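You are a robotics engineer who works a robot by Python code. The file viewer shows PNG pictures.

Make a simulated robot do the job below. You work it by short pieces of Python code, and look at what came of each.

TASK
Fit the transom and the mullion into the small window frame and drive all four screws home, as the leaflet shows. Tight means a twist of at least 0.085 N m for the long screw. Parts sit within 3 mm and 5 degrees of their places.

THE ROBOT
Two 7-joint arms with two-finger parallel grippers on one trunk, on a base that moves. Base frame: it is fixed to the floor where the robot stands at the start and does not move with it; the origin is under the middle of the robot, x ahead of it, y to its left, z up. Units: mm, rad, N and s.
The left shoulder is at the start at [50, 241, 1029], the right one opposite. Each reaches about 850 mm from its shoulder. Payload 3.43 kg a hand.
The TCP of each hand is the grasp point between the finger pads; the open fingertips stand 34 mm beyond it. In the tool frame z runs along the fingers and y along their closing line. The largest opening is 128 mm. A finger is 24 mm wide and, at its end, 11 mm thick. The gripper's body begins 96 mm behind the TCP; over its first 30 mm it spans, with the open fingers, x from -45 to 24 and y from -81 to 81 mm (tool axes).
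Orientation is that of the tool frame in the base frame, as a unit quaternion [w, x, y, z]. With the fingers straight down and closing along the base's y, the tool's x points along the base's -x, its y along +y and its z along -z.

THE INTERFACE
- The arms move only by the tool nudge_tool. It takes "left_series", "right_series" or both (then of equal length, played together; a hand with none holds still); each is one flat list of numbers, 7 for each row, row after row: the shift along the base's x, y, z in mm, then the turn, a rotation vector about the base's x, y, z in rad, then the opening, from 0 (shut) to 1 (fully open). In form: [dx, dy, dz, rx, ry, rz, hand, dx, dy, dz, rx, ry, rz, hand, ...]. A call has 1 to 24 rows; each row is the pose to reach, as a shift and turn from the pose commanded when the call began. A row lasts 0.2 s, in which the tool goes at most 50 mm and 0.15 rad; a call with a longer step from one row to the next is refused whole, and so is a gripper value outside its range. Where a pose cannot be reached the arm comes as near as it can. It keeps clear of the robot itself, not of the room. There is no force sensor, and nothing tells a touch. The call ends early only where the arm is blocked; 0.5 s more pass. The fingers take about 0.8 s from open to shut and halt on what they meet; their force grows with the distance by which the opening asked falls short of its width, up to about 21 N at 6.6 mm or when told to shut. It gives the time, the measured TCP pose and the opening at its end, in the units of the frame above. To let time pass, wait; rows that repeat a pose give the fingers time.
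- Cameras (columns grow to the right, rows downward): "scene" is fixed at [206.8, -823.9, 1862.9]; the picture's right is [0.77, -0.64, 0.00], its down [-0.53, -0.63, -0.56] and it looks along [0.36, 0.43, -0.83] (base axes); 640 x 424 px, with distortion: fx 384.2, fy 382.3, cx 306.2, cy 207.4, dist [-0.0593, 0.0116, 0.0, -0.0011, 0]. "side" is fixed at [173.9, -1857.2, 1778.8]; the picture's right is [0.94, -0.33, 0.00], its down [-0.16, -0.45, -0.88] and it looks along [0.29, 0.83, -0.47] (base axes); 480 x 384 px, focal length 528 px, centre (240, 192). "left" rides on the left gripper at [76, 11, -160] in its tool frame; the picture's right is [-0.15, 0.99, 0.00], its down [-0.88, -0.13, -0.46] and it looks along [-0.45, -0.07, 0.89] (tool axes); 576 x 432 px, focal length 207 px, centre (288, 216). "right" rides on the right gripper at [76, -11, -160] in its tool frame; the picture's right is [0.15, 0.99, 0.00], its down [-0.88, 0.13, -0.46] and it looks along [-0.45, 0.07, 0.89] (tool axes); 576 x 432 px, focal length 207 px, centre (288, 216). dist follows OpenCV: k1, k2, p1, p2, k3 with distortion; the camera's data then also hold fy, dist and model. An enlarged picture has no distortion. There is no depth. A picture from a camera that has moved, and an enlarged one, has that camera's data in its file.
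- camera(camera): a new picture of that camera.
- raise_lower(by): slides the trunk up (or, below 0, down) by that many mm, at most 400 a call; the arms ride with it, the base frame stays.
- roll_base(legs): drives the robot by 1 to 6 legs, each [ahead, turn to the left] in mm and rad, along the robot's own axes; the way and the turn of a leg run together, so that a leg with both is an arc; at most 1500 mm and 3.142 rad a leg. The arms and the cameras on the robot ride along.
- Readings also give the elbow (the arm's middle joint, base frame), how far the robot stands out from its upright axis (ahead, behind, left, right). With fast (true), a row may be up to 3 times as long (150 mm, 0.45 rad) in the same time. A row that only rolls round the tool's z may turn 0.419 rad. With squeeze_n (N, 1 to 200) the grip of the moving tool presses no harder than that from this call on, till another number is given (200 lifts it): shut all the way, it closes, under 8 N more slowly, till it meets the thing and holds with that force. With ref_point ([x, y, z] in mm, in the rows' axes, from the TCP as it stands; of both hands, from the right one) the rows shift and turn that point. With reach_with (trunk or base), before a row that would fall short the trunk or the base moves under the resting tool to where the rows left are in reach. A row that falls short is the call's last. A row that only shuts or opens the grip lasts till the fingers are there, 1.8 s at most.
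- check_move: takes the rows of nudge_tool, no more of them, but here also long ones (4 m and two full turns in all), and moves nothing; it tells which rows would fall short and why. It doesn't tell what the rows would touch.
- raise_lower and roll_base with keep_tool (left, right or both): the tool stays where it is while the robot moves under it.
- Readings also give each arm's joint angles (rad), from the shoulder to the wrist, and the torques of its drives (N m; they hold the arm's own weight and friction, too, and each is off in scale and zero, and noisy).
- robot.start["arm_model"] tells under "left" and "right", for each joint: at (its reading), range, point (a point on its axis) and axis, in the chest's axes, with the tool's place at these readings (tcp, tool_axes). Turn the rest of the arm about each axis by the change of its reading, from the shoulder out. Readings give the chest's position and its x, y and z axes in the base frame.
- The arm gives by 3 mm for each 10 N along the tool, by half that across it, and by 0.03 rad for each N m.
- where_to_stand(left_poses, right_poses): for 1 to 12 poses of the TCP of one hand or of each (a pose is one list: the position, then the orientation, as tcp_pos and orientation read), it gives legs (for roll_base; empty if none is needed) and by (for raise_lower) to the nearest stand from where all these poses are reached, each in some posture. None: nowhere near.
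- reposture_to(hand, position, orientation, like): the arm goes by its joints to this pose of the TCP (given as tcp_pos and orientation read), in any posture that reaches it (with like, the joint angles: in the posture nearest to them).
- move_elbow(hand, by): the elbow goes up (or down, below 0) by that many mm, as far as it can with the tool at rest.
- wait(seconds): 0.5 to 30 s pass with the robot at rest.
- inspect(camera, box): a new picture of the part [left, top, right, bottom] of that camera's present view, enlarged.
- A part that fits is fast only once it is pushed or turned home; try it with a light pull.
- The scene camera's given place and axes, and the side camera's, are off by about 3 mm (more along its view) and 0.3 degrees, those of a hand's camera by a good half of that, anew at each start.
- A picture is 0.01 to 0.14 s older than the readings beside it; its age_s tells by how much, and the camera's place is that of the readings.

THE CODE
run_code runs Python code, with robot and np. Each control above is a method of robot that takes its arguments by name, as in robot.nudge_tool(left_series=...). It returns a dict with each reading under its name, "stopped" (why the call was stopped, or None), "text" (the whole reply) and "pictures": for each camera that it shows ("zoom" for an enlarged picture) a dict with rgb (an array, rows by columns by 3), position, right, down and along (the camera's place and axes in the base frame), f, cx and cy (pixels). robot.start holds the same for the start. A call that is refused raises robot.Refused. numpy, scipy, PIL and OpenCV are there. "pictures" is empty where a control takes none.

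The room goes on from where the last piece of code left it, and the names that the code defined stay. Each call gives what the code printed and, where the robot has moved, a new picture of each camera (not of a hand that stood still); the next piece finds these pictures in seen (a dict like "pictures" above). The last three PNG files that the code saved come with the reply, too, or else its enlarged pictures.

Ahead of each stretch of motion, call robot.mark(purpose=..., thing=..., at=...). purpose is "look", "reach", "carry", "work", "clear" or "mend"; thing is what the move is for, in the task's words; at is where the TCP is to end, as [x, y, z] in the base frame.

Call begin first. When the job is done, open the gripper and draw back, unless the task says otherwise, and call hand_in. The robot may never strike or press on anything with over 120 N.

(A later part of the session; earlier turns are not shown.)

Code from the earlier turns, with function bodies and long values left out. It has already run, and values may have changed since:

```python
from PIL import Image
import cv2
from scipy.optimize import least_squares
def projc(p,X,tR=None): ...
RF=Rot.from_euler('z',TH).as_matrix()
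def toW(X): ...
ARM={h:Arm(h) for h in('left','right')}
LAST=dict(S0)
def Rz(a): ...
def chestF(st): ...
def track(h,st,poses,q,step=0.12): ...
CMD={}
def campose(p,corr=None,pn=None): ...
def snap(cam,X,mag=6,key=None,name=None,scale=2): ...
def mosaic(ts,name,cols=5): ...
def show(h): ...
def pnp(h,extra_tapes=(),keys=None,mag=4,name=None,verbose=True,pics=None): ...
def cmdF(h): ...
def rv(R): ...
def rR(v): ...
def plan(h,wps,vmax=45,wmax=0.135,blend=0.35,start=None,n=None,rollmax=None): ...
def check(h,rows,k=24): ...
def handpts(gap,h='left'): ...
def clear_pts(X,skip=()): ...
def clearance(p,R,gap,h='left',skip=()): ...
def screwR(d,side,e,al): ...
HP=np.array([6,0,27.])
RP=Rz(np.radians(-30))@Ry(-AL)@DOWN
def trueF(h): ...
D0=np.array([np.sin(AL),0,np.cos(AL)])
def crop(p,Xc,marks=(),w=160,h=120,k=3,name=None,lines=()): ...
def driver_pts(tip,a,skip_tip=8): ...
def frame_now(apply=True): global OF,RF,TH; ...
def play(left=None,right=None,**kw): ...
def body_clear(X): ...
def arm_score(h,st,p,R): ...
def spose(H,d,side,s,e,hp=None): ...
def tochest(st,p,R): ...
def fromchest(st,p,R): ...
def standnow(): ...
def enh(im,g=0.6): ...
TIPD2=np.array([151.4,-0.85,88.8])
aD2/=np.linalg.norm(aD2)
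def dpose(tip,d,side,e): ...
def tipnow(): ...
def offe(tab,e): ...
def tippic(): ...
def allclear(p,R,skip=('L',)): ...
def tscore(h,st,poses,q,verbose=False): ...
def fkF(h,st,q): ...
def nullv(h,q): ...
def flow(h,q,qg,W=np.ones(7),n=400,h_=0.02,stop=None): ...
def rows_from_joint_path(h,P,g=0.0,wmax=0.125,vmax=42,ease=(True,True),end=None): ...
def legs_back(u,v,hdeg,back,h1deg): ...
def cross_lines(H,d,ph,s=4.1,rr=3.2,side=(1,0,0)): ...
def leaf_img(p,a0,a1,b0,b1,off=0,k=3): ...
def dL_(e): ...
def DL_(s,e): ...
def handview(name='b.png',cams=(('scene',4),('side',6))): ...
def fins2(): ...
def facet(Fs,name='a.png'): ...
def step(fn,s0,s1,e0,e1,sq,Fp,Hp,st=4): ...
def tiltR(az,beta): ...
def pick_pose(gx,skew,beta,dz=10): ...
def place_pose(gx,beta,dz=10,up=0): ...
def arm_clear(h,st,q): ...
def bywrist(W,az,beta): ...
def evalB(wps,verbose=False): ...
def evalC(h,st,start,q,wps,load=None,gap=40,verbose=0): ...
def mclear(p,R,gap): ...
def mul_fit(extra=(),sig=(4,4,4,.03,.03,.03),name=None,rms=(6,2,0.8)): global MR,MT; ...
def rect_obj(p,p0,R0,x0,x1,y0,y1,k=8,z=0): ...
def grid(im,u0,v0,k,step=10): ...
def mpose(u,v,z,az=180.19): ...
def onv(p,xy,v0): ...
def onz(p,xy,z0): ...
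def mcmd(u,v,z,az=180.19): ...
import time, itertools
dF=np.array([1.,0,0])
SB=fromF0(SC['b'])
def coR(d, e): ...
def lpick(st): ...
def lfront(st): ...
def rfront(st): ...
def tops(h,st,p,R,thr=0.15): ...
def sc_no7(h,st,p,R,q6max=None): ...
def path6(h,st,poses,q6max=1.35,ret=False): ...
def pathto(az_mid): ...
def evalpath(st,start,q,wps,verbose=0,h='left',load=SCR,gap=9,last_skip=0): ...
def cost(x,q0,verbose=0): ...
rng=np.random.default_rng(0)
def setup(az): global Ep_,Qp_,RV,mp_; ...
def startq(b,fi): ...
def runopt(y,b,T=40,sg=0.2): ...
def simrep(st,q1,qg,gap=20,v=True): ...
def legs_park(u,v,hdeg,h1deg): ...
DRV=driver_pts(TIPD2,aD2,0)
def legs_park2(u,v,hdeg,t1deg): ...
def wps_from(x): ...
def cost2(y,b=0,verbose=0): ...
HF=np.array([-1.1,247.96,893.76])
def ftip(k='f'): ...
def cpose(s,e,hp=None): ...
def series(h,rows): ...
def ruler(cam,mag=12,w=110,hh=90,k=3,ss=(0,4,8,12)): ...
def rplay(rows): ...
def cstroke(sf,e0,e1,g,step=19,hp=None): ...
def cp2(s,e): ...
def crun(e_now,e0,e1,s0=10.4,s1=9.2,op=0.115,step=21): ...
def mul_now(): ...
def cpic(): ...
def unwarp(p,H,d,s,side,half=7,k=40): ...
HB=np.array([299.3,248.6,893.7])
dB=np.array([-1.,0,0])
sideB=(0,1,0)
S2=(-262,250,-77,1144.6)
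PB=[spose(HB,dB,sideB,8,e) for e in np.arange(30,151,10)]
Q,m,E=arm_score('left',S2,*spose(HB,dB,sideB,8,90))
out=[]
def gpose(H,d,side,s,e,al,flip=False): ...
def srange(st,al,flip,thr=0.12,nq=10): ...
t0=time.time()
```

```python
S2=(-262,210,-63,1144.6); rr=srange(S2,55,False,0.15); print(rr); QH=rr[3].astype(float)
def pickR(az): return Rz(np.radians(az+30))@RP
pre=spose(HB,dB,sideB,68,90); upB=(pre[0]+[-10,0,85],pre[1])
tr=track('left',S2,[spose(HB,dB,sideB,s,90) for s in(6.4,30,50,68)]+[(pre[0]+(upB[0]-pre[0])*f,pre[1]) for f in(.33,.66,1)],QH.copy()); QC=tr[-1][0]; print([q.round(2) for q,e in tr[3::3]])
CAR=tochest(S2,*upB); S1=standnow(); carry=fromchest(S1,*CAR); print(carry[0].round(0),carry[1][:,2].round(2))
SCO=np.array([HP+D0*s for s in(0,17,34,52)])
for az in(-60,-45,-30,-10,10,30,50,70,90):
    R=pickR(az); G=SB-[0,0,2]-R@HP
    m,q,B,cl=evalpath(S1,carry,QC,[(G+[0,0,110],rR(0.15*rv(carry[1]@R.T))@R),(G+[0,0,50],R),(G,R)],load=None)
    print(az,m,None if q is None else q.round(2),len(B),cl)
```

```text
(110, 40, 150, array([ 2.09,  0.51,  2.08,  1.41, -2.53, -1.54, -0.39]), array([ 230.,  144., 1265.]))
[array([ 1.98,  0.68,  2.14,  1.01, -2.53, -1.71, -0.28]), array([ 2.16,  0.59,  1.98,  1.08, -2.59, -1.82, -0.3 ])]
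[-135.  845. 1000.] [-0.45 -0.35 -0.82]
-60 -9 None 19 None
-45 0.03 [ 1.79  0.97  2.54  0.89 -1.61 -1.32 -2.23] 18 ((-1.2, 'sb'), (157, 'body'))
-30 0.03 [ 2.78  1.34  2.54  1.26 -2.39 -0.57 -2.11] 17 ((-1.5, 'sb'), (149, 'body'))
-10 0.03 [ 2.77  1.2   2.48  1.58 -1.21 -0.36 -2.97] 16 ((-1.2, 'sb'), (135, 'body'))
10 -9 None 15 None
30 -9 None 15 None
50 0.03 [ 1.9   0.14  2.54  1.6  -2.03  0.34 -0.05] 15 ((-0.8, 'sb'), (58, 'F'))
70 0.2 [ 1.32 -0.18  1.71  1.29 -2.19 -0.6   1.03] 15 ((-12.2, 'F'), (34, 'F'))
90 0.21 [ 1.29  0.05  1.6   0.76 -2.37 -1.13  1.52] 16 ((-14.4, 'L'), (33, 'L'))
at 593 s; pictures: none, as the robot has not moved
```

```python
def fwd(az,q0,mid=(0,0,110),fr=0.15,verbose=0):
    R=pickR(az); G=SB-[0,0,2]-R@HP
    m,q,B,cl=evalpath(S1,(G,R),q0,[(G+[0,0,55],R),(G+mid,rR(fr*rv(carry[1]@R.T))@R),carry],load=None,verbose=verbose)
    if q is None: return None
    a=tscore('left',S2,[(upB[0]+(pre[0]-upB[0])*f,pre[1]) for f in(.33,.66,1)]+[spose(HB,dB,sideB,s,90) for s in(50,30,6.4)],q)
    return m,q.round(2),a[0],None if a[2] is None else a[2].round(2)
for az in(-55,-45,-35):
    R=pickR(az); G=SB-[0,0,2]-R@HP; Q,m,E=arm_score('left',S1,G,R)
    for b in range(4):
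        for i in range(0,72,2):
            if m[b,i]>0.2 and Q[b,i,2]>1.2 and Q[b,i,5]<0: print(az,b,i,Q[b,i].round(2),E[i].round(0),fwd(az,Q[b,i].copy()))
```

```text
-45 0 10 [ 1.6   0.83  2.29  0.89 -1.22 -1.51 -2.2 ] [-190.  750. 1137.] (0.03, array([ 1.91,  0.52,  1.73,  1.08, -2.26, -1.98, -0.49]), 0.07, array([ 1.79,  0.4 ,  1.86,  1.41, -2.2 , -1.75, -0.6 ]))
-45 0 12 [ 1.51  0.79  2.2   0.89 -1.07 -1.58 -2.16] [-186.  738. 1121.] (0.03, array([ 1.91,  0.52,  1.73,  1.08, -2.26, -1.98, -0.49]), 0.07, array([ 1.79,  0.4 ,  1.86,  1.41, -2.2 , -1.75, -0.6 ]))
-45 0 14 [ 1.43  0.75  2.1   0.89 -0.91 -1.64 -2.12] [-184.  729. 1104.] (0.03, array([ 1.91,  0.52,  1.73,  1.08, -2.26, -1.98, -0.49]), 0.07, array([ 1.79,  0.4 ,  1.86,  1.41, -2.2 , -1.75, -0.6 ]))
-45 0 16 [ 1.34  0.71  2.    0.89 -0.74 -1.7  -2.07] [-185.  722. 1086.] (0.03, array([ 1.91,  0.52,  1.73,  1.08, -2.26, -1.98, -0.49]), 0.07, array([ 1.79,  0.4 ,  1.86,  1.41, -2.2 , -1.75, -0.6 ]))
-45 0 18 [ 1.25  0.69  1.9   0.89 -0.58 -1.74 -2.01] [-188.  717. 1067.] (0.03, array([ 1.91,  0.52,  1.73,  1.08, -2.26, -1.98, -0.49]), 0.07, array([ 1.79,  0.4 ,  1.86,  1.41, -2.2 , -1.75, -0.6 ]))
-45 0 20 [ 1.16  0.67  1.8   0.89 -0.41 -1.78 -1.94] [-193.  715. 1048.] (0.03, array([ 1.91,  0.52,  1.73,  1.08, -2.26, -1.98, -0.49]), 0.07, array([ 1.79,  0.4 ,  1.86,  1.41, -2.2 , -1.75, -0.6 ]))
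-45 0 22 [ 1.07  0.65  1.69  0.89 -0.23 -1.8  -1.87] [-200.  715. 1029.] (0.03, array([ 1.91,  0.52,  1.73,  1.08, -2.26, -1.98, -0.49]), 0.07, array([ 1.79,  0.4 ,  1.86,  1.41, -2.2 , -1.75, -0.6 ]))
-45 0 28 [ 0.79  0.66  1.39  0.89  0.29 -1.8  -1.63] [-232.  732.  983.] (0.03, array([-0.03,  1.83, -0.24,  1.08,  2.26, -1.98,  0.62]), 0.07, array([ 0.13,  1.9 , -0.7 ,  1.41,  2.41, -1.6 ,  0.6 ]))
-45 0 30 [ 0.7   0.68  1.29  0.89  0.46 -1.77 -1.56] [-245.  742.  972.] (0.03, array([-0.03,  1.83, -0.24,  1.08,  2.26, -1.98,  0.62]), 0.07, array([ 0.13,  1.9 , -0.7 ,  1.41,  2.41, -1.6 ,  0.6 ]))
-35 0 8 [ 1.79  0.78  2.32  1.16 -1.25 -1.35 -2.28] [-186.  736. 1176.] (0.03, array([ 1.91,  0.52,  1.73,  1.08, -2.26, -1.98, -0.49]), 0.07, array([ 1.79,  0.4 ,  1.86,  1.41, -2.2 , -1.75, -0.6 ]))
-35 0 10 [ 1.69  0.72  2.24  1.16 -1.11 -1.43 -2.24] [-178.  719. 1159.] (0.03, array([ 1.91,  0.52,  1.73,  1.08, -2.26, -1.98, -0.49]), 0.07, array([ 1.79,  0.4 ,  1.86,  1.41, -2.2 , -1.75, -0.6 ]))
-35 0 12 [ 1.59  0.67  2.15  1.16 -0.97 -1.52 -2.19] [-173.  704. 1138.] (0.03, array([ 1.91,  0.52,  1.73,  1.08, -2.26, -1.98, -0.49]), 0.07, array([ 1.79,  0.4 ,  1.86,  1.41, -2.2 , -1.75, -0.6 ]))
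-35 0 14 [ 1.49  0.62  2.07  1.16 -0.82 -1.59 -2.13] [-171.  691. 1116.] (0.03, array([ 1.91,  0.52,  1.73,  1.08, -2.26, -1.98, -0.49]), 0.07, array([ 1.79,  0.4 ,  1.86,  1.41, -2.2 , -1.75, -0.6 ]))
-35 0 16 [ 1.39  0.58  1.98  1.16 -0.67 -1.66 -2.06] [-172.  681. 1091.] (0.03, array([ 1.91,  0.52,  1.73,  1.08, -2.26, -1.98, -0.49]), 0.07, array([ 1.79,  0.4 ,  1.86,  1.41, -2.2 , -1.75, -0.6 ]))
-35 0 18 [ 1.28  0.55  1.88  1.16 -0.52 -1.71 -1.98] [-176.  674. 1066.] (0.03, array([ 1.91,  0.52,  1.73,  1.08, -2.26, -1.98, -0.49]), 0.07, array([ 1.79,  0.4 ,  1.86,  1.41, -2.2 , -1.75, -0.6 ]))
-35 0 20 [ 1.18  0.52  1.79  1.16 -0.36 -1.75 -1.89] [-183.  671. 1042.] (0.03, array([ 1.91,  0.52,  1.73,  1.08, -2.26, -1.98, -0.49]), 0.07, array([ 1.79,  0.4 ,  1.86,  1.41, -2.2 , -1.75, -0.6 ]))
-35 0 22 [ 1.07  0.51  1.69  1.16 -0.2  -1.78 -1.79] [-193.  671. 1017.] (0.03, array([ 1.91,  0.52,  1.73,  1.08, -2.26, -1.98, -0.49]), 0.07, array([ 1.79,  0.4 ,  1.86,  1.41, -2.2 , -1.75, -0.6 ]))
-35 0 24 [ 0.96  0.5   1.6   1.16 -0.03 -1.79 -1.7 ] [-206.  675.  995.] (0.03, array([ 1.91,  0.52,  1.73,  1.08, -2.26, -1.98, -0.49]), 0.07, array([ 1.79,  0.4 ,  1.86,  1.41, -2.2 , -1.75, -0.6 ]))
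-35 0 26 [ 0.86  0.5   1.5   1.16  0.14 -1.79 -1.6 ] [-220.  683.  974.] (0.03, array([ 1.91,  0.52,  1.73,  1.08, -2.26, -1.98, -0.49]), 0.07, array([ 1.79,  0.4 ,  1.86,  1.41, -2.2 , -1.75, -0.6 ]))
-35 0 28 [ 0.75  0.51  1.41  1.16  0.3  -1.77 -1.5 ] [-236.  693.  957.] (0.03, array([-0.03,  1.83, -0.24,  1.08,  2.26, -1.98,  0.62]), 0.07, array([ 0.13,  1.9 , -0.7 ,  1.41,  2.41, -1.6 ,  0.6 ]))
-35 0 30 [ 0.65  0.53  1.31  1.16  0.46 -1.73 -1.41] [-253.  707.  942.] (0.03, array([-0.03,  1.83, -0.24,  1.08,  2.26, -1.98,  0.62]), 0.07, array([ 0.13,  1.9 , -0.7 ,  1.41,  2.41, -1.6 ,  0.6 ]))
-35 0 32 [ 0.54  0.56  1.22  1.16  0.62 -1.68 -1.33] [-271.  722.  932.] (0.03, array([-0.03,  1.83, -0.24,  1.08,  2.26, -1.98,  0.62]), 0.07, array([ 0.13,  1.9 , -0.7 ,  1.41,  2.41, -1.6 ,  0.6 ]))
at 593 s; pictures: none, as the robot has not moved
```

```python
S1=standnow(); sideF=(0,-1,0)
pR,RR=cmdF('right'); qR=np.array(LAST['right_joint angles']); print(pR.round(0),RR.round(2),'axis',(RR@aD2).round(2))
for e in(60,125,180,230):
    P=dpose(HF-dF*2,dF,sideF,e); print('e',e,P[0].round(0),P[1][:,2].round(2)); [print('   ',*o) for o in tops('right',S1,*P,0.15)]
G1=dpose(HF-dF*22,dF,sideF,125)
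m,q,B,cl=evalpath(S1,(pR,RR),qR,[(G1[0]+[-50,-10,10],G1[1]),G1],h='right',load=DRV,gap=30,verbose=2); print(m,cl)
```

```text
[-633. -260. 1047.] [[-0.95 -0.18 -0.25]
 [ 0.03  0.74 -0.67]
 [ 0.31 -0.64 -0.7 ]] axis [-0.96 -0.28 -0.01]
e 60 [-171.  259.  912.] [ 0.43 -0.46 -0.77]
    0.3 [ 1.68 -0.1  -1.82  1.63  1.08 -1.66 -1.92] [-379.   97. 1173.]
    0.3 [ 1.68 -0.1  -1.82  1.63 -2.06  1.66  1.22] [-379.   97. 1173.]
e 125 [-171.  236.  912.] [ 0.43  0.51 -0.75]
    0.72 [ 1.22  0.58 -1.32  1.79  1.42 -0.97 -2.29] [-511.  -66. 1057.]
    0.73 [ 1.22  0.58 -1.32  1.79 -1.72  0.97  0.86] [-511.  -66. 1057.]
e 180 [-171.  226.  894.] [ 0.43  0.9  -0.01]
    0.36 [ 1.43  0.51 -2.21  1.34 -2.46 -0.95  2.24] [-488.  -60. 1093.]
    0.79 [ 0.57  0.42 -0.71  1.34 -0.92  1.05  0.04] [-573.    5.  911.]
e 230 [-171.  234.  877.] [0.43 0.59 0.68]
    0.27 [ 0.9   0.09 -2.08  0.59 -2.05 -1.73  2.51] [-469.   70.  943.]
    0.27 [ 0.9   0.09 -2.08  0.59  1.09  1.73 -0.63] [-469.   70.  943.]
-9 None
at 593 s; pictures: none, as the robot has not moved
```

```python
def drange(h,st,H,d,side,q,e0,thr=0.1,skip=('F','mullion'),verbose=False):
    ext=[]; rg=ARM[h].rg
    for sg in(1,-1):
        Es=np.arange(e0,e0+sg*181,sg*7.5); P=[dpose(H-d*1,d,side,e) for e in Es]; tr=track(h,st,P,np.array(q,float)); last=e0; why='ik'
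        for e,(p,R),(qq,er) in zip(Es,P,tr):
            ac=arm_clear(h,st,qq); mm=np.minimum(qq-rg[:,0],rg[:,1]-qq); cl=allclear(p,R,skip)
            if verbose: print(e,qq.round(2),ac,cl)
            if er>3e-3 or mm.min()<thr or qq[3]<0.35 or ac[0]<5 or cl[0]<8: why=(int(mm.argmin())+1,round(float(mm.min()),2),ac,cl); break
            last=e
        ext.append((float(last),why))
    return ext
G1=dpose(HF-dF*40,dF,sideF,125); Q,m,E=arm_score('right',S1,*G1)
for b in range(4):
    for i in range(0,72,3):
        if m[b,i]>0.3:
            q=track('right',S1,[dpose(HF-dF*s,dF,sideF,125) for s in(20,1)],Q[b,i].copy())[-1][0]
            print(b,i,Q[b,i].round(2),E[i].round(0),drange('right',S1,HF,dF,sideF,q,125))
```

```text
0 15 [ 1.72  0.64 -1.94  1.95  1.62 -0.54 -2.16] [-518.  -83. 1177.] [(147.5, (7, 0.03, (161, 'body'), (111.3, 'table'))), (57.5, (2, 0.03, (18, 'body'), (111.3, 'table')))]
0 18 [ 1.46  0.69 -1.62  1.95  1.48 -0.76 -2.17] [-529.  -90. 1115.] [(147.5, (7, 0.09, (158, 'body'), (111.3, 'table'))), (50.0, (2, 0.03, (26, 'body'), (111.3, 'table')))]
0 21 [ 1.18  0.67 -1.3   1.95  1.37 -0.98 -2.21] [-537.  -80. 1053.] [(155.0, (7, 0.06, (145, 'body'), (111.3, 'table'))), (42.5, (2, 0.03, (29, 'body'), (111.3, 'table')))]
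0 24 [ 0.94  0.58 -1.01  1.95  1.25 -1.19 -2.27] [-541.  -55.  996.] [(162.5, (7, 0.05, (122, 'body'), (111.3, 'table'))), (65.0, (6, 0.1, (60, 'body'), (111.3, 'table')))]
0 27 [ 0.76  0.44 -0.76  1.95  1.13 -1.39 -2.36] [-542.  -16.  947.] [(170.0, (7, 0.03, (92, 'body'), (111.3, 'table'))), (72.5, (6, 0.05, (63, 'body'), (111.3, 'table')))]
0 30 [ 0.62  0.27 -0.56  1.95  1.   -1.58 -2.46] [-539.   34.  909.] [(170.0, (7, 0.06, (65, 'body'), (111.3, 'table'))), (87.5, (6, 0.08, (64, 'body'), (111.3, 'table')))]
1 15 [ 1.72  0.64 -1.94  1.95 -1.52  0.54  0.98] [-518.  -83. 1177.] [(237.5, (4, 0.03, (5, 'body'), (103.0, 'table'))), (57.5, (2, 0.03, (18, 'body'), (111.3, 'table')))]
1 18 [ 1.46  0.69 -1.62  1.95 -1.66  0.76  0.97] [-529.  -90. 1115.] [(237.5, (4, 0.03, (5, 'body'), (103.0, 'table'))), (50.0, (2, 0.03, (26, 'body'), (111.3, 'table')))]
1 21 [ 1.18  0.67 -1.3   1.95 -1.78  0.98  0.93] [-537.  -80. 1053.] [(237.5, (4, 0.03, (7, 'body'), (103.0, 'table'))), (42.5, (2, 0.03, (29, 'body'), (111.3, 'table')))]
1 24 [ 0.94  0.58 -1.01  1.95 -1.89  1.19  0.87] [-541.  -55.  996.] [(237.5, (4, 0.03, (8, 'body'), (103.0, 'table'))), (65.0, (6, 0.1, (60, 'body'), (111.3, 'table')))]
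1 27 [ 0.76  0.44 -0.76  1.95 -2.01  1.39  0.78] [-542.  -16.  947.] [(237.5, (4, 0.03, (10, 'body'), (103.0, 'table'))), (72.5, (6, 0.05, (63, 'body'), (111.3, 'table')))]
1 30 [ 0.62  0.27 -0.56  1.95 -2.14  1.58  0.68] [-539.   34.  909.] [(237.5, (4, 0.03, (12, 'body'), (103.0, 'table'))), (87.5, (6, 0.08, (64, 'body'), (111.3, 'table')))]
at 593 s; pictures: none, as the robot has not moved
```

```python
qg=0.5*(Q[1,18]+Q[1,21]); print(qg.round(2))
def showflow(h,P,load,n=12,gap=30):
    st=standnow(); c,Rc=chestF(st)
    for i in np.linspace(0,len(P)-1,n).round().astype(int):
        q=P[i]; p,R=fkF(h,st,q); X=load@R.T+p if load is not None else p[None]
        print(i,q.round(2),p.round(0),'axis',(R@aD2).round(2),min(clearance(p,R,gap,h)),clear_pts(X),'body',round(float(body_clear((X-c)@Rc).min())),arm_clear(h,st,q))
DRV=driver_pts(TIPD2,aD2,0)
P=flow('right',qR.copy(),qg); print(len(P)); showflow('right',P,DRV)
rows=rows_from_joint_path('right',P); print(len(rows))
tr=track('right',S1,[r[:2] for r in rows],qR.copy()); print(len(tr),tr[-1][0].round(2))
```

```text
[ 1.32  0.68 -1.46  1.95 -1.72  0.87  0.95]
233
0 [ 0.36  2.31 -0.6   2.21  1.27 -1.3  -0.06] [-633. -259. 1046.] axis [-0.96 -0.27 -0.01] (610.7, 'F') (602.4, 'table') body 473 (191, 'body')
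21 [ 0.42  2.18 -0.67  2.18  0.99 -1.06  0.05] [-561. -293. 1029.] axis [-0.86 -0.47 -0.2 ] (551.4, 'table') (529.5, 'table') body 500 (206, 'body')
42 [ 0.5   2.03 -0.75  2.16  0.71 -0.84  0.16] [-480. -298. 1024.] axis [-0.67 -0.66 -0.34] (466.9, 'table') (458.2, 'table') body 507 (219, 'body')
63 [ 0.59  1.87 -0.83  2.13  0.41 -0.64  0.26] [-398. -271. 1026.] axis [-0.4  -0.82 -0.42] (391.6, 'table') (396.7, 'table') body 495 (229, 'body')
84 [ 0.67  1.71 -0.9   2.11  0.12 -0.43  0.37] [-322. -214. 1034.] axis [-0.07 -0.9  -0.42] (335.8, 'table') (325.8, 'table') body 467 (235, 'body')
105 [ 0.71  1.55 -0.93  2.08 -0.18 -0.23  0.47] [-262. -130. 1040.] axis [ 0.26 -0.89 -0.37] (276.0, 'F') (252.6, 'table') body 426 (235, 'body')
127 [ 0.76  1.33 -0.95  2.05 -0.38  0.04  0.41] [-219.   -7. 1041.] axis [ 0.63 -0.74 -0.25] (212.2, 'F') (172.7, 'F') body 369 (228, 'body')
148 [ 0.96  1.18 -1.16  2.02 -0.54  0.24  0.39] [-210.   98. 1032.] axis [ 0.85 -0.51 -0.13] (201.1, 'F') (113.3, 'F') body 322 (217, 'body')
169 [ 1.16  1.04 -1.36  2.   -0.76  0.4   0.44] [-219.  179. 1006.] axis [ 0.96 -0.27 -0.05] (201.9, 'F') (96.8, 'F') body 273 (204, 'body')
190 [ 1.35  0.91 -1.55  1.98 -1.    0.53  0.54] [-233.  230.  966.] axis [ 1.   -0.05 -0.03] (209.6, 'F') (76.0, 'F') body 236 (189, 'body')
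211 [ 1.51  0.76 -1.72  1.96 -1.27  0.61  0.69] [-235.  250.  927.] axis [ 1.    0.07 -0.04] (203.9, 'table') (69.2, 'F') body 225 (173, 'body')
232 [ 1.62  0.62 -1.81  1.95 -1.53  0.61  0.93] [-215.  267.  916.] axis [1.   0.08 0.01] (179.6, 'table') (48.0, 'F') body 239 (156, 'body')
31
31 [ 1.48  0.64 -1.65  1.95 -1.6   0.73  0.92]
at 593 s; pictures: none, as the robot has not moved
```

```python
def flow_to(h,q,pose,qg,it=4,W=np.ones(7)):
    st=standnow()
    for i in range(it):
        P=flow(h,q.copy(),qg,W); qg=track(h,st,[pose],P[-1].copy())[-1][0]
    P=flow(h,q.copy(),qg,W); return P
G1=dpose(HF-dF*20,dF,sideF,125)
PR=flow_to('right',qR,G1,qg); rowsR=rows_from_joint_path('right',PR); dp=G1[0]-rowsR[-1][0]; dw=rv(G1[1]@rowsR[-1][1].T); print('left over',dp.round(1),dw.round(3))
n=len(rowsR); rowsR=[(p+dp*f,rR(dw*f)@R,g) for (p,R,g),f in zip(rowsR,np.clip((np.arange(1,n+1)-0.55*n)/(0.4*n),0,1))]
tr=track('right',S1,[r[:2] for r in rowsR],qR.copy()); print(len(rowsR),len(tr),tr[-1][0].round(2),[allclear(p,R,())[0] for p,R,g in rowsR[-8:]])
print(drange('right',S1,HF,dF,sideF,track('right',S1,[dpose(HF-dF*1,dF,sideF,125)],tr[-1][0].copy())[-1][0],125))
pL,RL=cmdF('left'); qL=np.array(LAST['left_joint angles'])
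AZP=-38; RPK=pickR(AZP); GPK=SB-[0,0,2]-RPK@HP; PP=(GPK+[0,0,30],RPK)
back=(pL-dF*45,RL); q1=track('left',S1,[back],qL.copy())[-1][0]
Qk,mk,Ek=arm_score('left',S1,*PP); print(Qk[0,14].round(2))
for f in np.linspace(0,1,9):
    q=q1*(1-f)+Qk[0,20]*f; p,R=fkF('left',S1,q); print('  ',p.round(0),R[:,2].round(2),R[:,0].round(2),min(clearance(p,R,20)),arm_clear('left',S1,q))
```

```text
left over [ 9.1 -1.2  4.2] [ 0.01  -0.033 -0.024]
33 33 [ 2.16  0.28 -2.54  1.86  0.26  0.16 -0.45] [19.5, 20.7, 19.5, 16.2, 12.8, 11.9, 16.5, 20.6]
[(125.0, (3, 0.03, (99, 'body'), (111.3, 'table'))), (125.0, (3, 0.03, (99, 'body'), (111.3, 'table')))]
[ 1.55  0.64  2.    1.14 -0.88 -1.65 -2.11]
   [-81. 248. 895.] [ 1. -0.  0.] [-0.   -0.77  0.64] (46.0, 'F') (56, 'body')
   [ 37. 357. 951.] [ 0.93  0.35 -0.08] [ 0.26 -0.52  0.81] (15.9, 'F') (71, 'body')
   [109. 491. 993.] [ 0.77  0.6  -0.24] [ 0.39 -0.14  0.91] (60.5, 'F') (87, 'body')
   [ 135.  624. 1011.] [ 0.57  0.68 -0.46] [0.35 0.3  0.89] (74.6, 'L') (103, 'body')
   [ 128.  738. 1003.] [ 0.4   0.6  -0.69] [0.17 0.69 0.7 ] (134.9, 'L') (118, 'body')
   [105. 818. 974.] [ 0.32  0.37 -0.87] [-0.08  0.93  0.37] (94.9, 'sb') (132, 'body')
   [ 81. 857. 935.] [ 0.35  0.05 -0.93] [-0.31  0.95 -0.07] (58.9, 'sb') (144, 'body')
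   [ 70. 861. 901.] [ 0.48 -0.27 -0.84] [-0.45  0.74 -0.5 ] (33.0, 'sb') (154, 'body')
   [ 74. 841. 886.] [ 0.65 -0.5  -0.57] [-0.45  0.35 -0.82] (19.1, 'sb') (162, 'body')
at 593 s; pictures: none, as the robot has not moved
```

```python
def flow_rows(h,q,pose,qg,g=0.0,f0=0.5,f1=0.95,start=None,**kw):
    P=flow(h,q.copy(),qg); keep=CMD[h]
    if start is not None: CMD[h]=(toW(start[0]),RF@start[1])
    rows=rows_from_joint_path(h,P,g,**kw); CMD[h]=keep
    dp=pose[0]-rows[-1][0]; dw=rv(pose[1]@rows[-1][1].T); print('left over',dp.round(1),dw.round(3)); n=len(rows)
    x=np.clip((np.arange(1,n+1)/n-f0)/(f1-f0),0,1); x=x*x*(3-2*x)
    return [(p+dp*f,rR(dw*f)@R,g) for (p,R,g),f in zip(rows,x)]
Q,m,E=arm_score('right',S1,*dpose(HF-dF*32,dF,sideF,125))
rowsR=flow_rows('right',qR,G1,Q[1,21],f0=0.65,f1=1.0,wmax=0.115)
tr=track('right',S1,[r[:2] for r in rowsR],qR.copy()); print(len(rowsR),len(tr),tr[-1][0].round(2),[allclear(p,R,())[0] for p,R,g in rowsR[-8:]])
print(drange('right',S1,HF,dF,sideF,track('right',S1,[dpose(HF-dF*1,dF,sideF,125)],tr[-1][0].copy())[-1][0],125))
def maxstep(h,rows):
    K=[cmdF(h)]+[r[:2] for r in rows]; return max(np.linalg.norm(a[0]-b[0]) for a,b in zip(K[:-1],K[1:])).round(1),max(np.linalg.norm(rv(a[1]@b[1].T)) for a,b in zip(K[:-1],K[1:])).round(3)
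print(maxstep('right',rowsR))
def RfromZX(z,x):
    z=np.array(z,float); z/=np.linalg.norm(z); x=np.array(x,float); x-=z*(x@z); x/=np.linalg.norm(x); return np.stack([x,np.cross(z,x),z],1)
wl=[(pL-dF*55+[0,15,12],RL),(np.array([-50,430,995.]),RfromZX([.9,.25,-.3],[0.3,-0.1,0.9])),(np.array([40,740,990.]),RfromZX([.6,.2,-.77],[0.1,0.9,0.35])),(PP[0]+[-8,6,35],rR(0.12*rv(RfromZX([.6,.2,-.77],[0.1,0.9,0.35])@RPK.T))@RPK),PP]
m,q,B,cl=evalpath(S1,(pL,RL),qL,wl,load=None,gap=20,verbose=2); print(m,cl,len(B))
```

```text
left over [ 19.3 -37.   -8.2] [-0.022  0.015 -0.105]
34 34 [ 1.45  0.64 -1.6   1.86 -1.62  0.77  0.92] [86.5, 74.0, 63.0, 55.3, 51.3, 44.7, 30.0, 20.6]
[(237.5, (4, 0.03, (5, 'body'), (103.0, 'table'))), (50.0, (2, 0.03, (26, 'body'), (111.3, 'table')))]
(np.float64(34.3), np.float64(0.115))
[-47. 251. 897.] [ 0.66  0.12 -1.23  1.46 -0.92 -1.6  -2.47] (12.0, 'F') (62, 'body')
[-86. 283. 917.] [ 0.59  0.17 -1.22  1.68 -0.95 -1.74 -2.51] (50.3, 'F') (69, 'body')
[-72. 337. 946.] [ 0.56  0.23 -1.07  1.87 -0.9  -1.82 -2.44] (40.8, 'F') (81, 'body')
[-59. 392. 974.] [ 0.54  0.27 -0.89  2.03 -0.81 -1.89 -2.39] (46.8, 'F') (90, 'body')
[-44. 449. 990.] [ 0.51  0.31 -0.68  2.15 -0.71 -1.94 -2.31] (56.8, 'F') (99, 'body')
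[-27. 511. 994.] [ 0.46  0.34 -0.44  2.21 -0.58 -1.94 -2.22] (57.3, 'F') (107, 'body')
[ -8. 573. 993.] [ 0.42  0.35 -0.16  2.23 -0.42 -1.94 -2.15] (49.4, 'F') (111, 'body')
[ 10. 636. 992.] [ 0.44  0.35  0.13  2.18 -0.27 -1.93 -2.11] (55.1, 'F') (114, 'body')
[ 26. 691. 989.] [ 0.51  0.35  0.37  2.07 -0.15 -1.94 -2.08] (86.0, 'L') (116, 'body')
[ 38. 735. 982.] [ 0.6   0.36  0.57  1.94 -0.07 -1.96 -2.04] (118.9, 'L') (120, 'body')
[ 46. 767. 972.] [ 0.69  0.37  0.74  1.8  -0.02 -1.97 -1.98] (109.8, 'sb') (125, 'body')
[ 52. 788. 959.] [ 0.76  0.39  0.89  1.67  0.03 -1.98 -1.9 ] (91.1, 'sb') (130, 'body')
[ 57. 809. 945.] [ 0.83  0.43  1.05  1.53  0.06 -1.97 -1.82] (74.8, 'sb') (138, 'body')
[ 62. 830. 932.] [ 0.89  0.49  1.2   1.37  0.08 -1.96 -1.73] (60.6, 'sb') (149, 'body')
[ 68. 845. 912.] [ 0.92  0.55  1.36  1.21  0.1  -1.91 -1.63] (42.5, 'sb') (158, 'body')
[ 74. 841. 886.] [ 0.91  0.55  1.46  1.14  0.11 -1.86 -1.59] (18.9, 'sb') (157, 'body')
[ 74. 841. 886.] [ 0.91  0.55  1.46  1.14  0.11 -1.86 -1.59] (18.9, 'sb') (157, 'body')
0.03 ((12.0, 'F'), (62, 'body')) 31
at 593 s; pictures: none, as the robot has not moved
```

```python
def wl_from(x):
    return [(pL-dF*50+[0,12,10],RL),(np.array([-30,430,1000.])+x[0:3]*100,rR(x[3:6])@RfromZX([.88,.42,-.15],[0.2,-0.1,0.9])),(np.array([90,750,985.])+x[6:9]*100,rR(x[9:12])@RfromZX([.72,.3,-.62],[0.1,0.9,0.35])),PP]
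def costL(x,verbose=0):
    B=plan('left',[(*w,0) for w in wl_from(x)],start=(pL,RL,0),vmax=70,wmax=0.21); tr=track('left',S1,[r[:2] for r in B],qL.copy())
    if len(tr)<len(B) or tr[-1][1]>3e-3: return 100
    rg=ARM['left'].rg; M=np.array([np.minimum(q-rg[:,0],rg[:,1]-q) for q,e in tr]); M[:,5]+=0.06; m=np.maximum(0,0.2-M).max(1).sum()
    cs=[min(clearance(p,R,20,'left'))[0] for p,R,g in B]; cls=min(cs[2:-3]); ac=min(arm_clear('left',S1,q)[0] for q,e in tr)
    L=sum(max(np.linalg.norm(a[0]-b[0])/45,np.linalg.norm(rv(a[1]@b[1].T))/0.135) for a,b in zip(B[:-1],B[1:]))
    if verbose: print(L,m,cls,ac,tr[-1][0].round(2))
    return 0.15*L+10*m+0.1*max(0,42-cls)+0.2*max(0,18-min(cs[-3:]))+0.1*max(0,30-ac)
x=np.zeros(12); cb_=costL(x); t0=time.time(); sg=0.15; n=0
while time.time()-t0<30:
    z=x+rng.normal(size=12)*sg*(rng.random(12)<0.35); c=costL(z); n+=1
    if c<cb_: x,cb_=z,c
    if n%120==0: sg*=0.7
print(n,cb_,x.round(2)); costL(x,1)
m,q,B,cl=evalpath(S1,(pL,RL),qL,wl_from(x),load=None,gap=20,verbose=3); print(m,cl,len(B))
```

```text
215 4.260575241993653 [-0.22  0.15  0.23 -0.19 -0.08 -0.14 -0.03 -0.31 -0.08 -0.27 -0.01 -0.06]
28.403834946624354 0.0 43.0 62 [ 0.69  0.59  1.27  1.14  0.47 -1.8  -1.4 ]
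[-46. 251. 897.] [ 0.66  0.12 -1.23  1.46 -0.92 -1.6  -2.47] (11.4, 'F') (62, 'body')
[-77. 307. 935.] [ 0.58  0.21 -1.17  1.76 -0.97 -1.75 -2.42] (42.3, 'F') (77, 'body')
[-63. 385. 985.] [ 0.54  0.31 -0.98  2.01 -0.94 -1.83 -2.26] (61.8, 'F') (86, 'body')
[ -40.  465. 1013.] [ 0.48  0.38 -0.7   2.19 -0.79 -1.86 -2.08] (84.4, 'F') (104, 'body')
[  -0.  547. 1006.] [ 0.38  0.44 -0.3   2.24 -0.49 -1.79 -1.89] (65.0, 'F') (125, 'body')
[ 42. 629. 992.] [ 0.35  0.43  0.13  2.15 -0.14 -1.7  -1.8 ] (48.8, 'L') (129, 'body')
[ 72. 700. 975.] [ 0.43  0.42  0.46  1.96  0.12 -1.68 -1.77] (82.3, 'L') (130, 'body')
[ 83. 749. 953.] [ 0.53  0.42  0.71  1.76  0.27 -1.72 -1.7 ] (98.7, 'block') (132, 'body')
[ 80. 784. 928.] [ 0.61  0.44  0.93  1.57  0.36 -1.78 -1.6 ] (68.1, 'sb') (137, 'body')
[ 77. 818. 903.] [ 0.67  0.51  1.15  1.33  0.42 -1.81 -1.49] (36.9, 'sb') (149, 'body')
[ 74. 841. 886.] [ 0.7   0.58  1.28  1.14  0.45 -1.81 -1.41] (18.9, 'sb') (161, 'body')
[ 74. 841. 886.] [ 0.7   0.58  1.28  1.14  0.45 -1.81 -1.41] (18.9, 'sb') (161, 'body')
0.15 ((11.4, 'F'), (62, 'body')) 31
at 593 s; pictures: none, as the robot has not moved
```

```python
rowsL=plan('left',[(*w,0.16) for w in wl_from(x)],start=(pL,RL,0.14))
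print(len(rowsL),maxstep('left',rowsL))
t1=check('left',rowsL); t2=check('right',rowsR)
if 'every row' in t1 and 'every row' in t2:
    robot.mark(purpose='clear',thing='front screw',at=toW(pL).round(0).tolist())
    r=play(left=[(pL,RL,0.14)])
    robot.mark(purpose='carry',thing='screwdriver to the front screw',at=toW(G1[0]).round(0).tolist())
    r=play(left=rowsL,right=rowsR); show('left'); show('right')
```

```text
31 (np.float64(31.7), np.float64(0.135))
check left every row is in reach
check right right hand would fall short: row 21, 22, 23, 24 (row 21: the arm would meet the other arm; short by 10.0 mm and 0.052 rad; another posture of the arm reaches the last pose; with reach_with the robot looks for a place from which the rows are in reach)
at 593 s; pictures: scene, side
```

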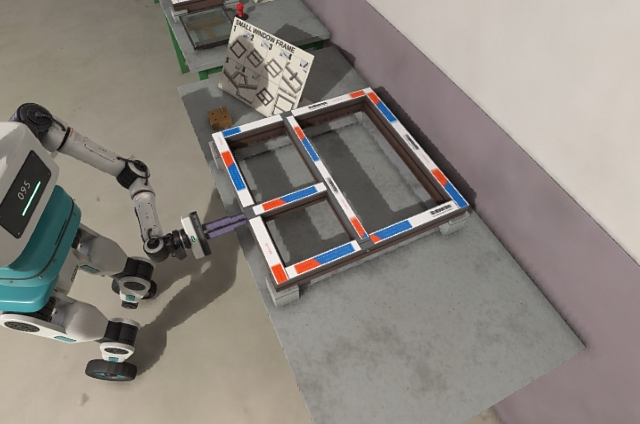

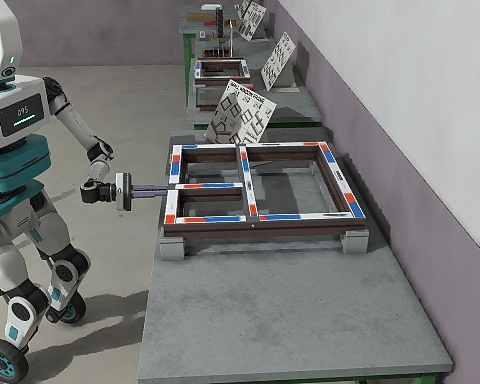

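```python
from scipy.spatial.distance import cdist
def check2(L,R_,k=24):
    N=max(len(L),len(R_)); L=L+[L[-1]]*(N-len(L)); R_=R_+[R_[-1]]*(N-len(R_))
    idx=np.unique(np.linspace(0,N-1,min(k,N)).round().astype(int))
    t=robot.check_move(left_series=series('left',[L[i] for i in idx]),right_series=series('right',[R_[i] for i in idx]))['text']; print(t)
    d=[cdist(np.vstack(handpts(20,'left'))@a[1].T+a[0],np.vstack(handpts(30,'right')+(DRV,))@b[1].T+b[0]).min() for a,b in zip(L,R_)]; print('hands apart',round(min(d)))
    return t,min(d)
t_,d_=check2(rowsL,rowsR)
if 'fall short' not in t_ and d_>100:
    robot.mark(purpose='clear',thing='front screw',at=toW(pL).round(0).tolist())
    r=play(left=[(pL,RL,0.14)])
    robot.mark(purpose='carry',thing='screwdriver to the front screw',at=toW(G1[0]).round(0).tolist())
    r=play(left=rowsL,right=rowsR); show('left'); show('right')
```

```text
every row is in reach
hands apart 433
left t=602.8 pos [ 72.8 840.9 886.8] gap 19.5 q [ 0.83  0.56  1.39  1.15  0.25 -1.85 -1.52] elbow [-224.  699.  972.] | meas-cmd [-1.3  0.3  0.8] [ 0.001 -0.003  0.   ] tq [9.21, 9.41, -3.2, 4.59, 1.03, -0.04, 0.07] chest [-78.8, 108.7, 1143.5]
right t=602.8 pos [-187.1  236.7  912.4] gap 28.9 q [ 1.68  0.61 -1.88  1.87 -1.5   0.59  0.94] elbow [-504.  -77. 1165.] | meas-cmd [1.9 0.9 0.8] [-0.009 -0.001 -0.006] tq [13.18, 0.01, 7.86, -0.7, 0.14, -0.98, -0.14] chest [-78.8, 108.7, 1143.5]
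at 603 s; pictures: scene, right, left, side
```

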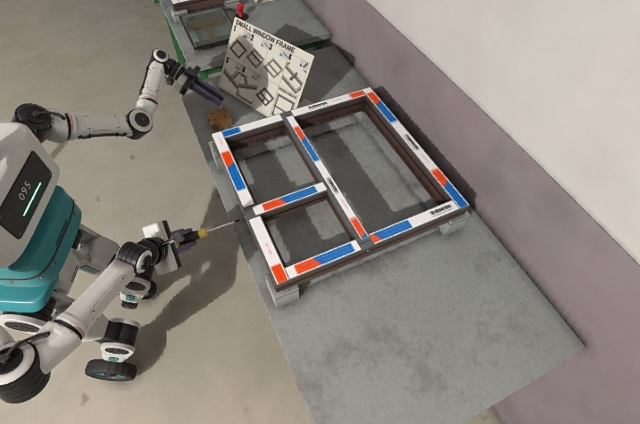

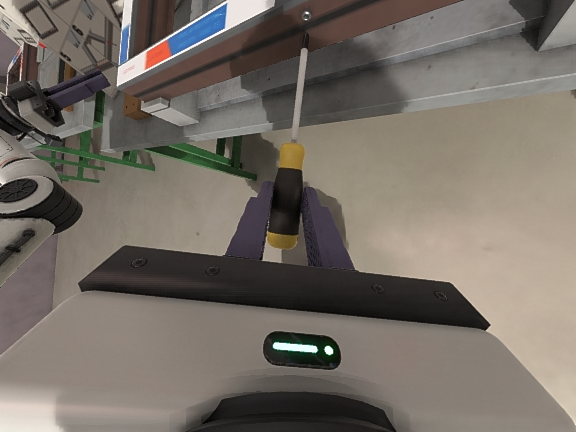

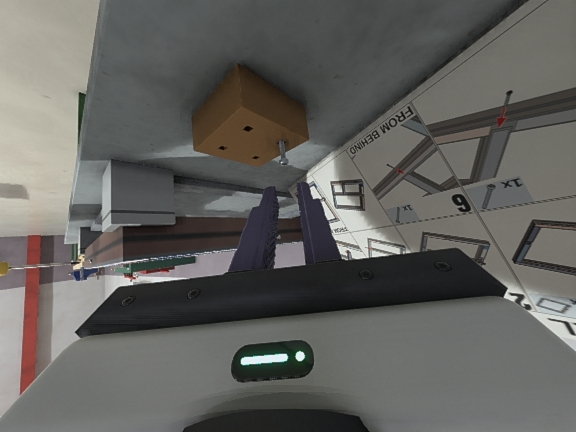

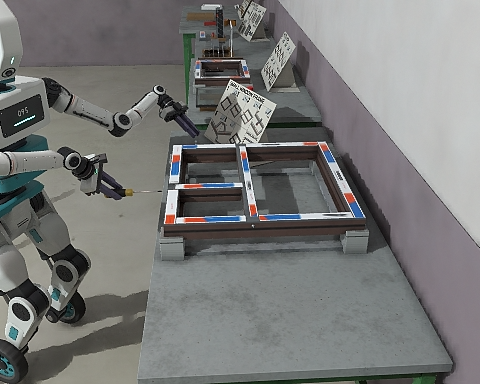

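```python
frame_now(apply=False)
pnp('right')
def tiptiles(H,d,name='a.png',s=4.1,cams=('right','scene','side'),half=14):
    tip,a=tipnow(); Xc=H-d*s; ims=[]; out={}
    for c in cams:
        p=snap(c,toW((Xc+tip)/2),6 if c in('left','right') else 10,'tt_'+c)
        t,R=campose(p); ppm=p['f']*p['scale']/np.linalg.norm(toW(Xc)-t); k=250/(half*ppm)
        im,M=crop(p,(Xc+tip)/2,w=250/k,h=250/k,k=k); im=enh(im)[:499,:499].copy()
        for X,col in((tip,(0,255,0)),(Xc,(255,0,255))):
            b=M@[*projc(p,toW(X)),1]; cv2.drawMarker(im,(int(round(b[0])),int(round(b[1]))),col,cv2.MARKER_CROSS,11,1)
        ims.append(im); out[c]=(p,M)
    mosaic(ims,name,len(ims)); print('tip-H',(tip-H).round(2),'axis',a.round(3)); return out
TT=tiptiles(HF,dF,half=16)
p=snap('right',toW(HF-dF*4),6,key='cr'); Image.fromarray(unwarp(p,HF,dF,4.0,None)).save('b.png')
Image.fromarray(np.hstack([fins2()[:560],tippic()[:560]])).save('c.png')
```

```text
obj [320.02 308.01   0.  ] [ 0.  0. -0.] sd [0.03 0.03 0.01] [0. 0. 0.] [('scene', 215, 0.2), ('scene', 300, 0.42), ('scene', 195, 0.22), ('scene', 242, 0.26), ('scene', 295, 0.48), ('scene', 249, 0.23), ('scene', 166, 0.25), ('side', 147, 0.28), ('side', 229, 0.26), ('side', 234, 0.2)]
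pnp right N 691 med 0.08 pn [1.38 1.72 0.06] [-0.002  0.001  0.001] sd [0.5  0.77 0.42] [0.001 0.001 0.001]
   true [-185.93  236.4   911.54] true-meas [ 1.2  -0.28 -0.86] [0.002 0.001 0.003] true-cmd [ 3.06  0.62 -0.1 ] [-0.007 -0.    -0.003]
tip-H [-16.91   0.03  -0.14] axis [ 1.    -0.003  0.   ]
at 603 s; pictures: a.png, b.png, c.png
```

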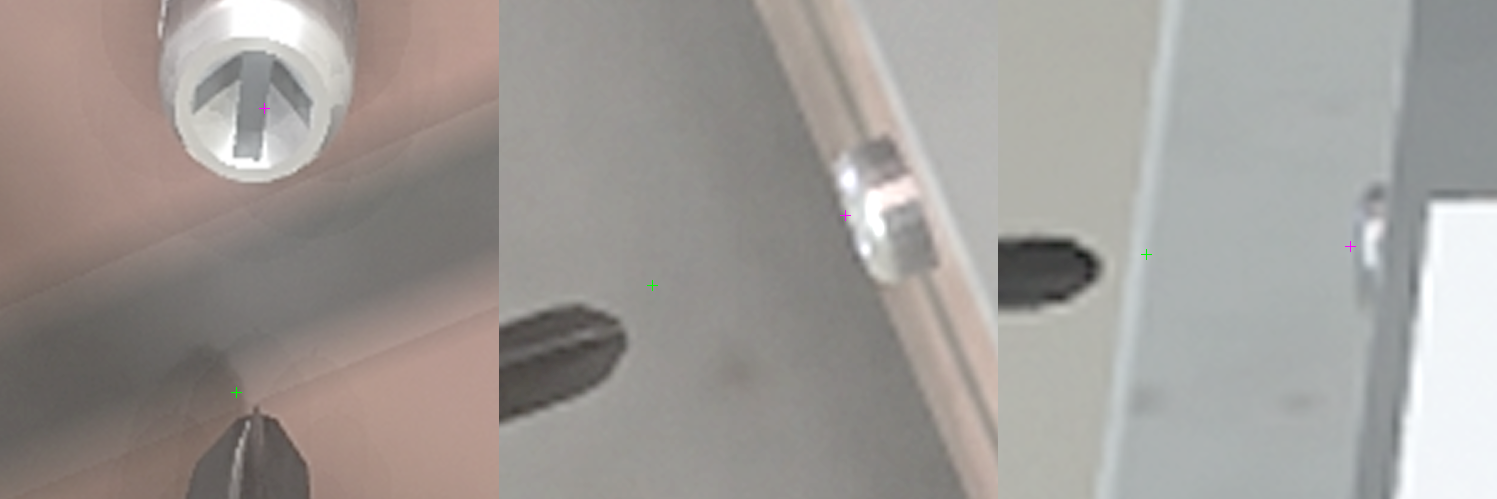

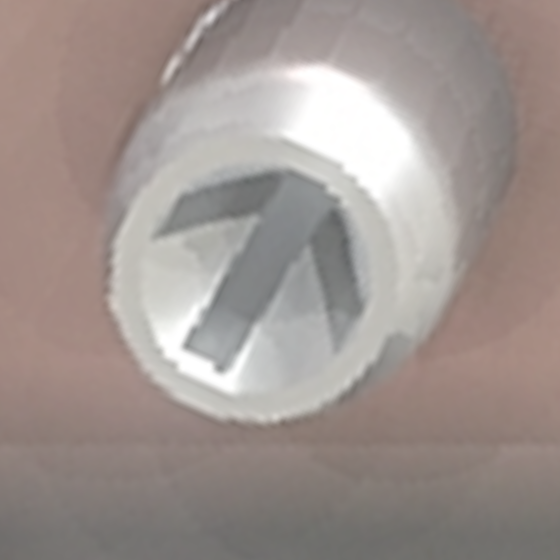

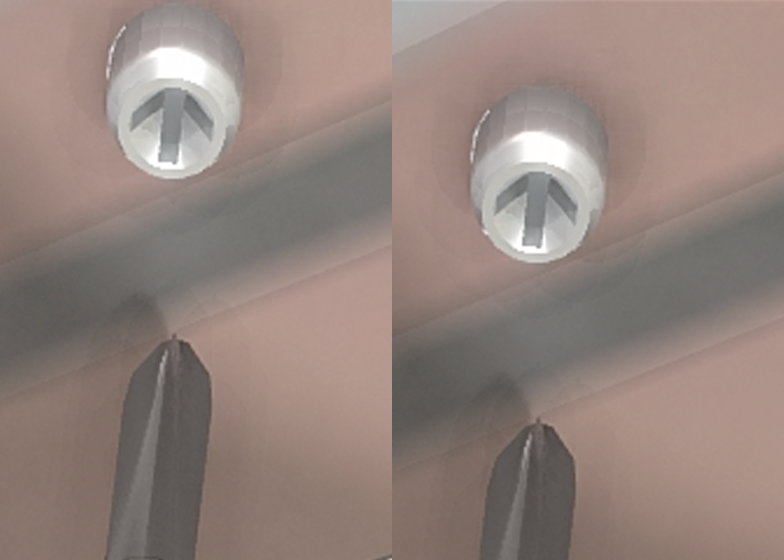

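```python
def tfit(TT,H,d,obs,s=4.1,sig=2.0):
    tip,a=tipnow(); Xc=H-d*s
    def res(x):
        r=[]
        for c,hxy,txy in obs:
            p,M=TT[c]; r+=list((M[:,:2]@(projc(p,toW(tip+x))-projc(p,toW(Xc)))-(np.array(txy)-np.array(hxy)))/4.0)
        return np.concatenate([r,x/sig])
    sol=least_squares(res,np.zeros(3)); sd=np.sqrt(np.diag(np.linalg.inv(sol.jac.T@sol.jac)))
    print('corr',sol.x.round(2),'sd',sd.round(2),'res',(sol.fun[:-3]*4).round(0),'tip-H',(tip+sol.x-H).round(2)); return tip+sol.x
Xt=tfit(TT,HF,dF,[('right',(251,109),(254,420)),('scene',(358,222),(128,342)),('side',(362,247),(103,269))])
t,R=trueF('right'); print((R.T@(Xt-t)).round(2),np.linalg.norm(R.T@(Xt-t)-[0,0,24]))
ps=snap('side',toW(HF-dF*90),3.5,name='a.png'); pc_=snap('scene',toW(HF-dF*90),4,name='b.png')
for c,p in(('side',ps),('scene',pc_)): print(c,[projc(p,toW(Xt-(R@aD2)*s)).round(0) for s in(0,50,100,157)])
```

```text
corr [-3.16 -2.82  1.01] sd [0.16 0.2  0.21] res [ 7.  4.  1. -7.  2. -6.] tip-H [-20.07  -2.79   0.87]
[140.19  -2.34  88.6 ] 154.37266336728214
side [array([618., 381.]), array([517., 384.]), array([417., 387.]), array([302., 390.])]
scene [array([826., 364.]), array([700., 409.]), array([572., 455.]), array([422., 509.])]
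at 603 s; pictures: a.png, b.png
```

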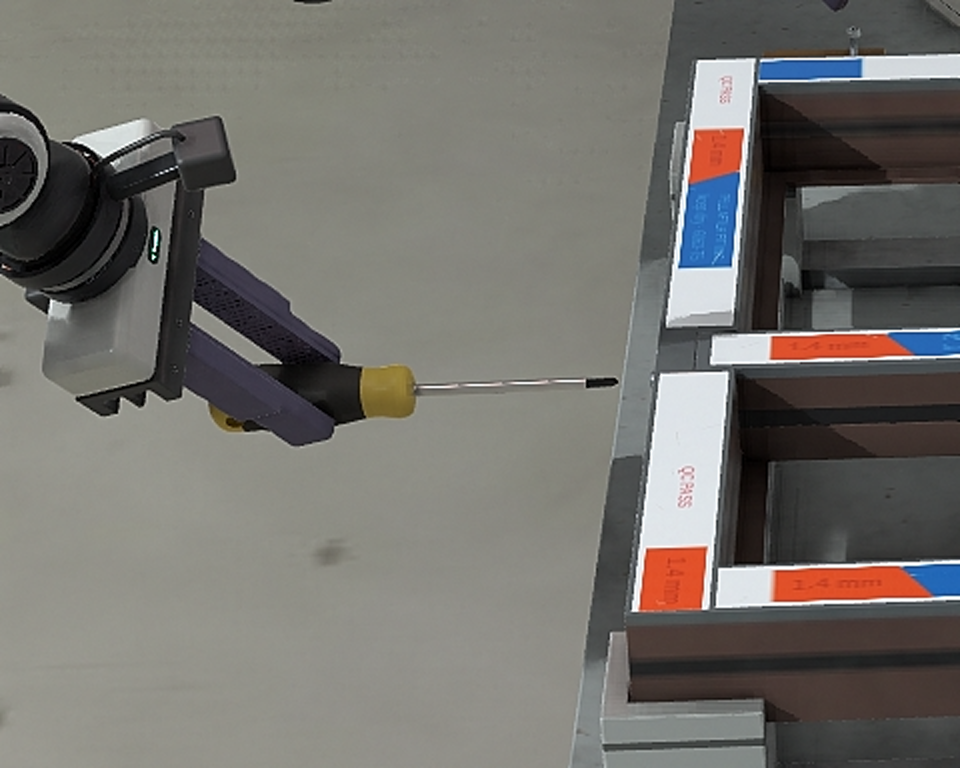

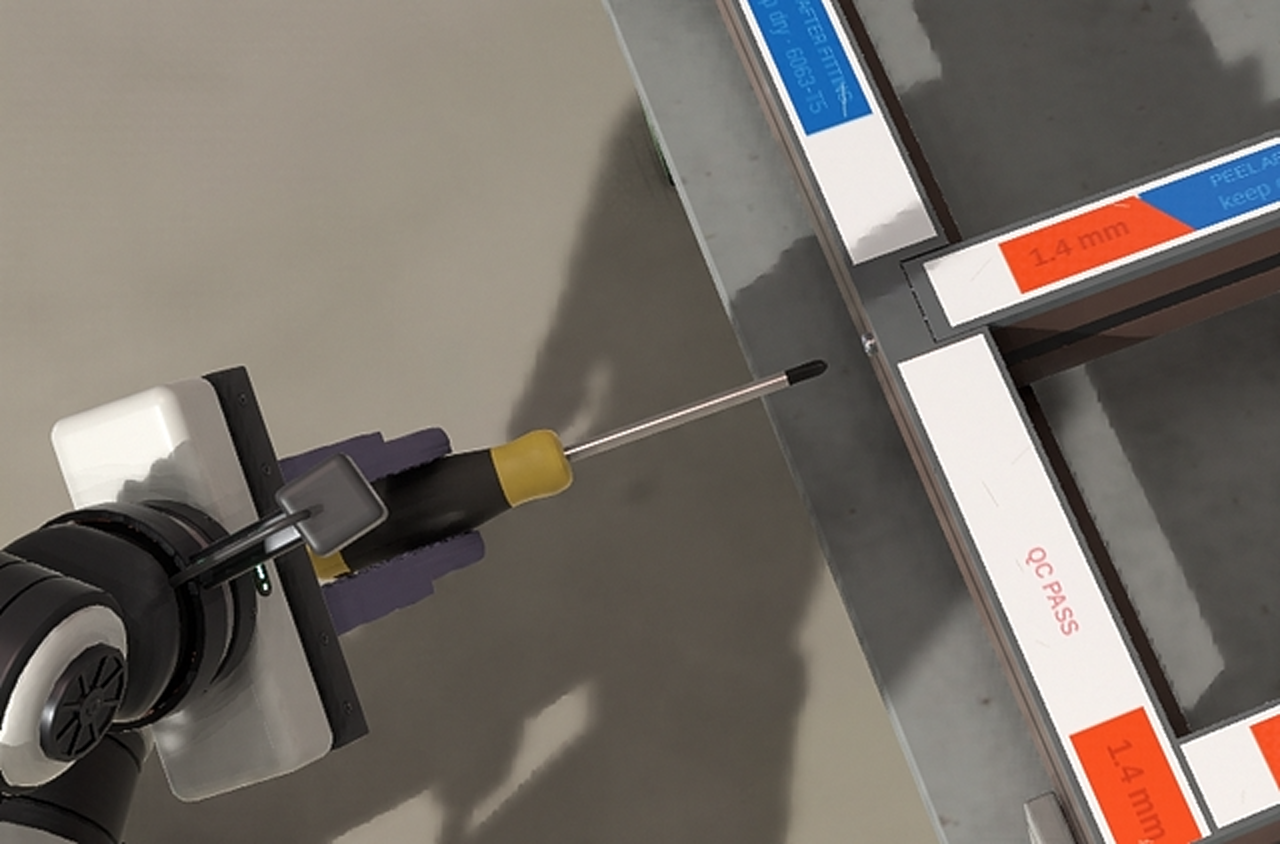

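```python
t,R=trueF('right'); TIPD2=R.T@(Xt-t); aD2=(TIPD2-[0,0,24.]); aD2/=np.linalg.norm(aD2); AL2=np.arctan2(aD2[0],aD2[2]); DRV=driver_pts(TIPD2,aD2,0)
pc,Rc=cmdF('right'); OF_={125:Xt-(pc+Rc@TIPD2)}; print(OF_)
def DF_(s,e):
    p,R=dpose(HF-dF*s,dF,sideF,e); return p-offe(OF_,e),R
rows=plan('right',[(*DF_(9,126),0.0),(*DF_(5.8,126),0.0)],vmax=6)
r=play(right=rows); show('right'); pnp('right')
TT=tiptiles(HF,dF,half=9)
```

```text
{125: array([ 3.087,  0.049, -0.123])}
right t=603.9 pos [-172.6  235.7  912. ] gap 28.9 q [ 1.64  0.58 -1.84  1.78 -1.41  0.61  0.83] elbow [-498.  -70. 1154.] | meas-cmd [1.8 0.5 0.4] [-0.007  0.002 -0.009] tq [13.37, 0.05, 7.69, -0.82, 0.09, -1.12, -0.13] chest [-78.9, 108.7, 1143.5]
pnp right N 684 med 0.1 pn [0.26 1.05 0.04] [0.001 0.002 0.003] sd [0.43 0.33 0.47] [0.001 0.001 0.001]
   true [-171.67  235.5   912.  ] true-meas [ 0.97 -0.2   0.  ] [0.002 0.002 0.003] true-cmd [2.74 0.28 0.4 ] [-0.005  0.004 -0.006]
tip-H [-6.15 -0.81 -0.21] axis [ 1.    -0.006 -0.004]
at 604 s; pictures: scene, right, side, a.png
```

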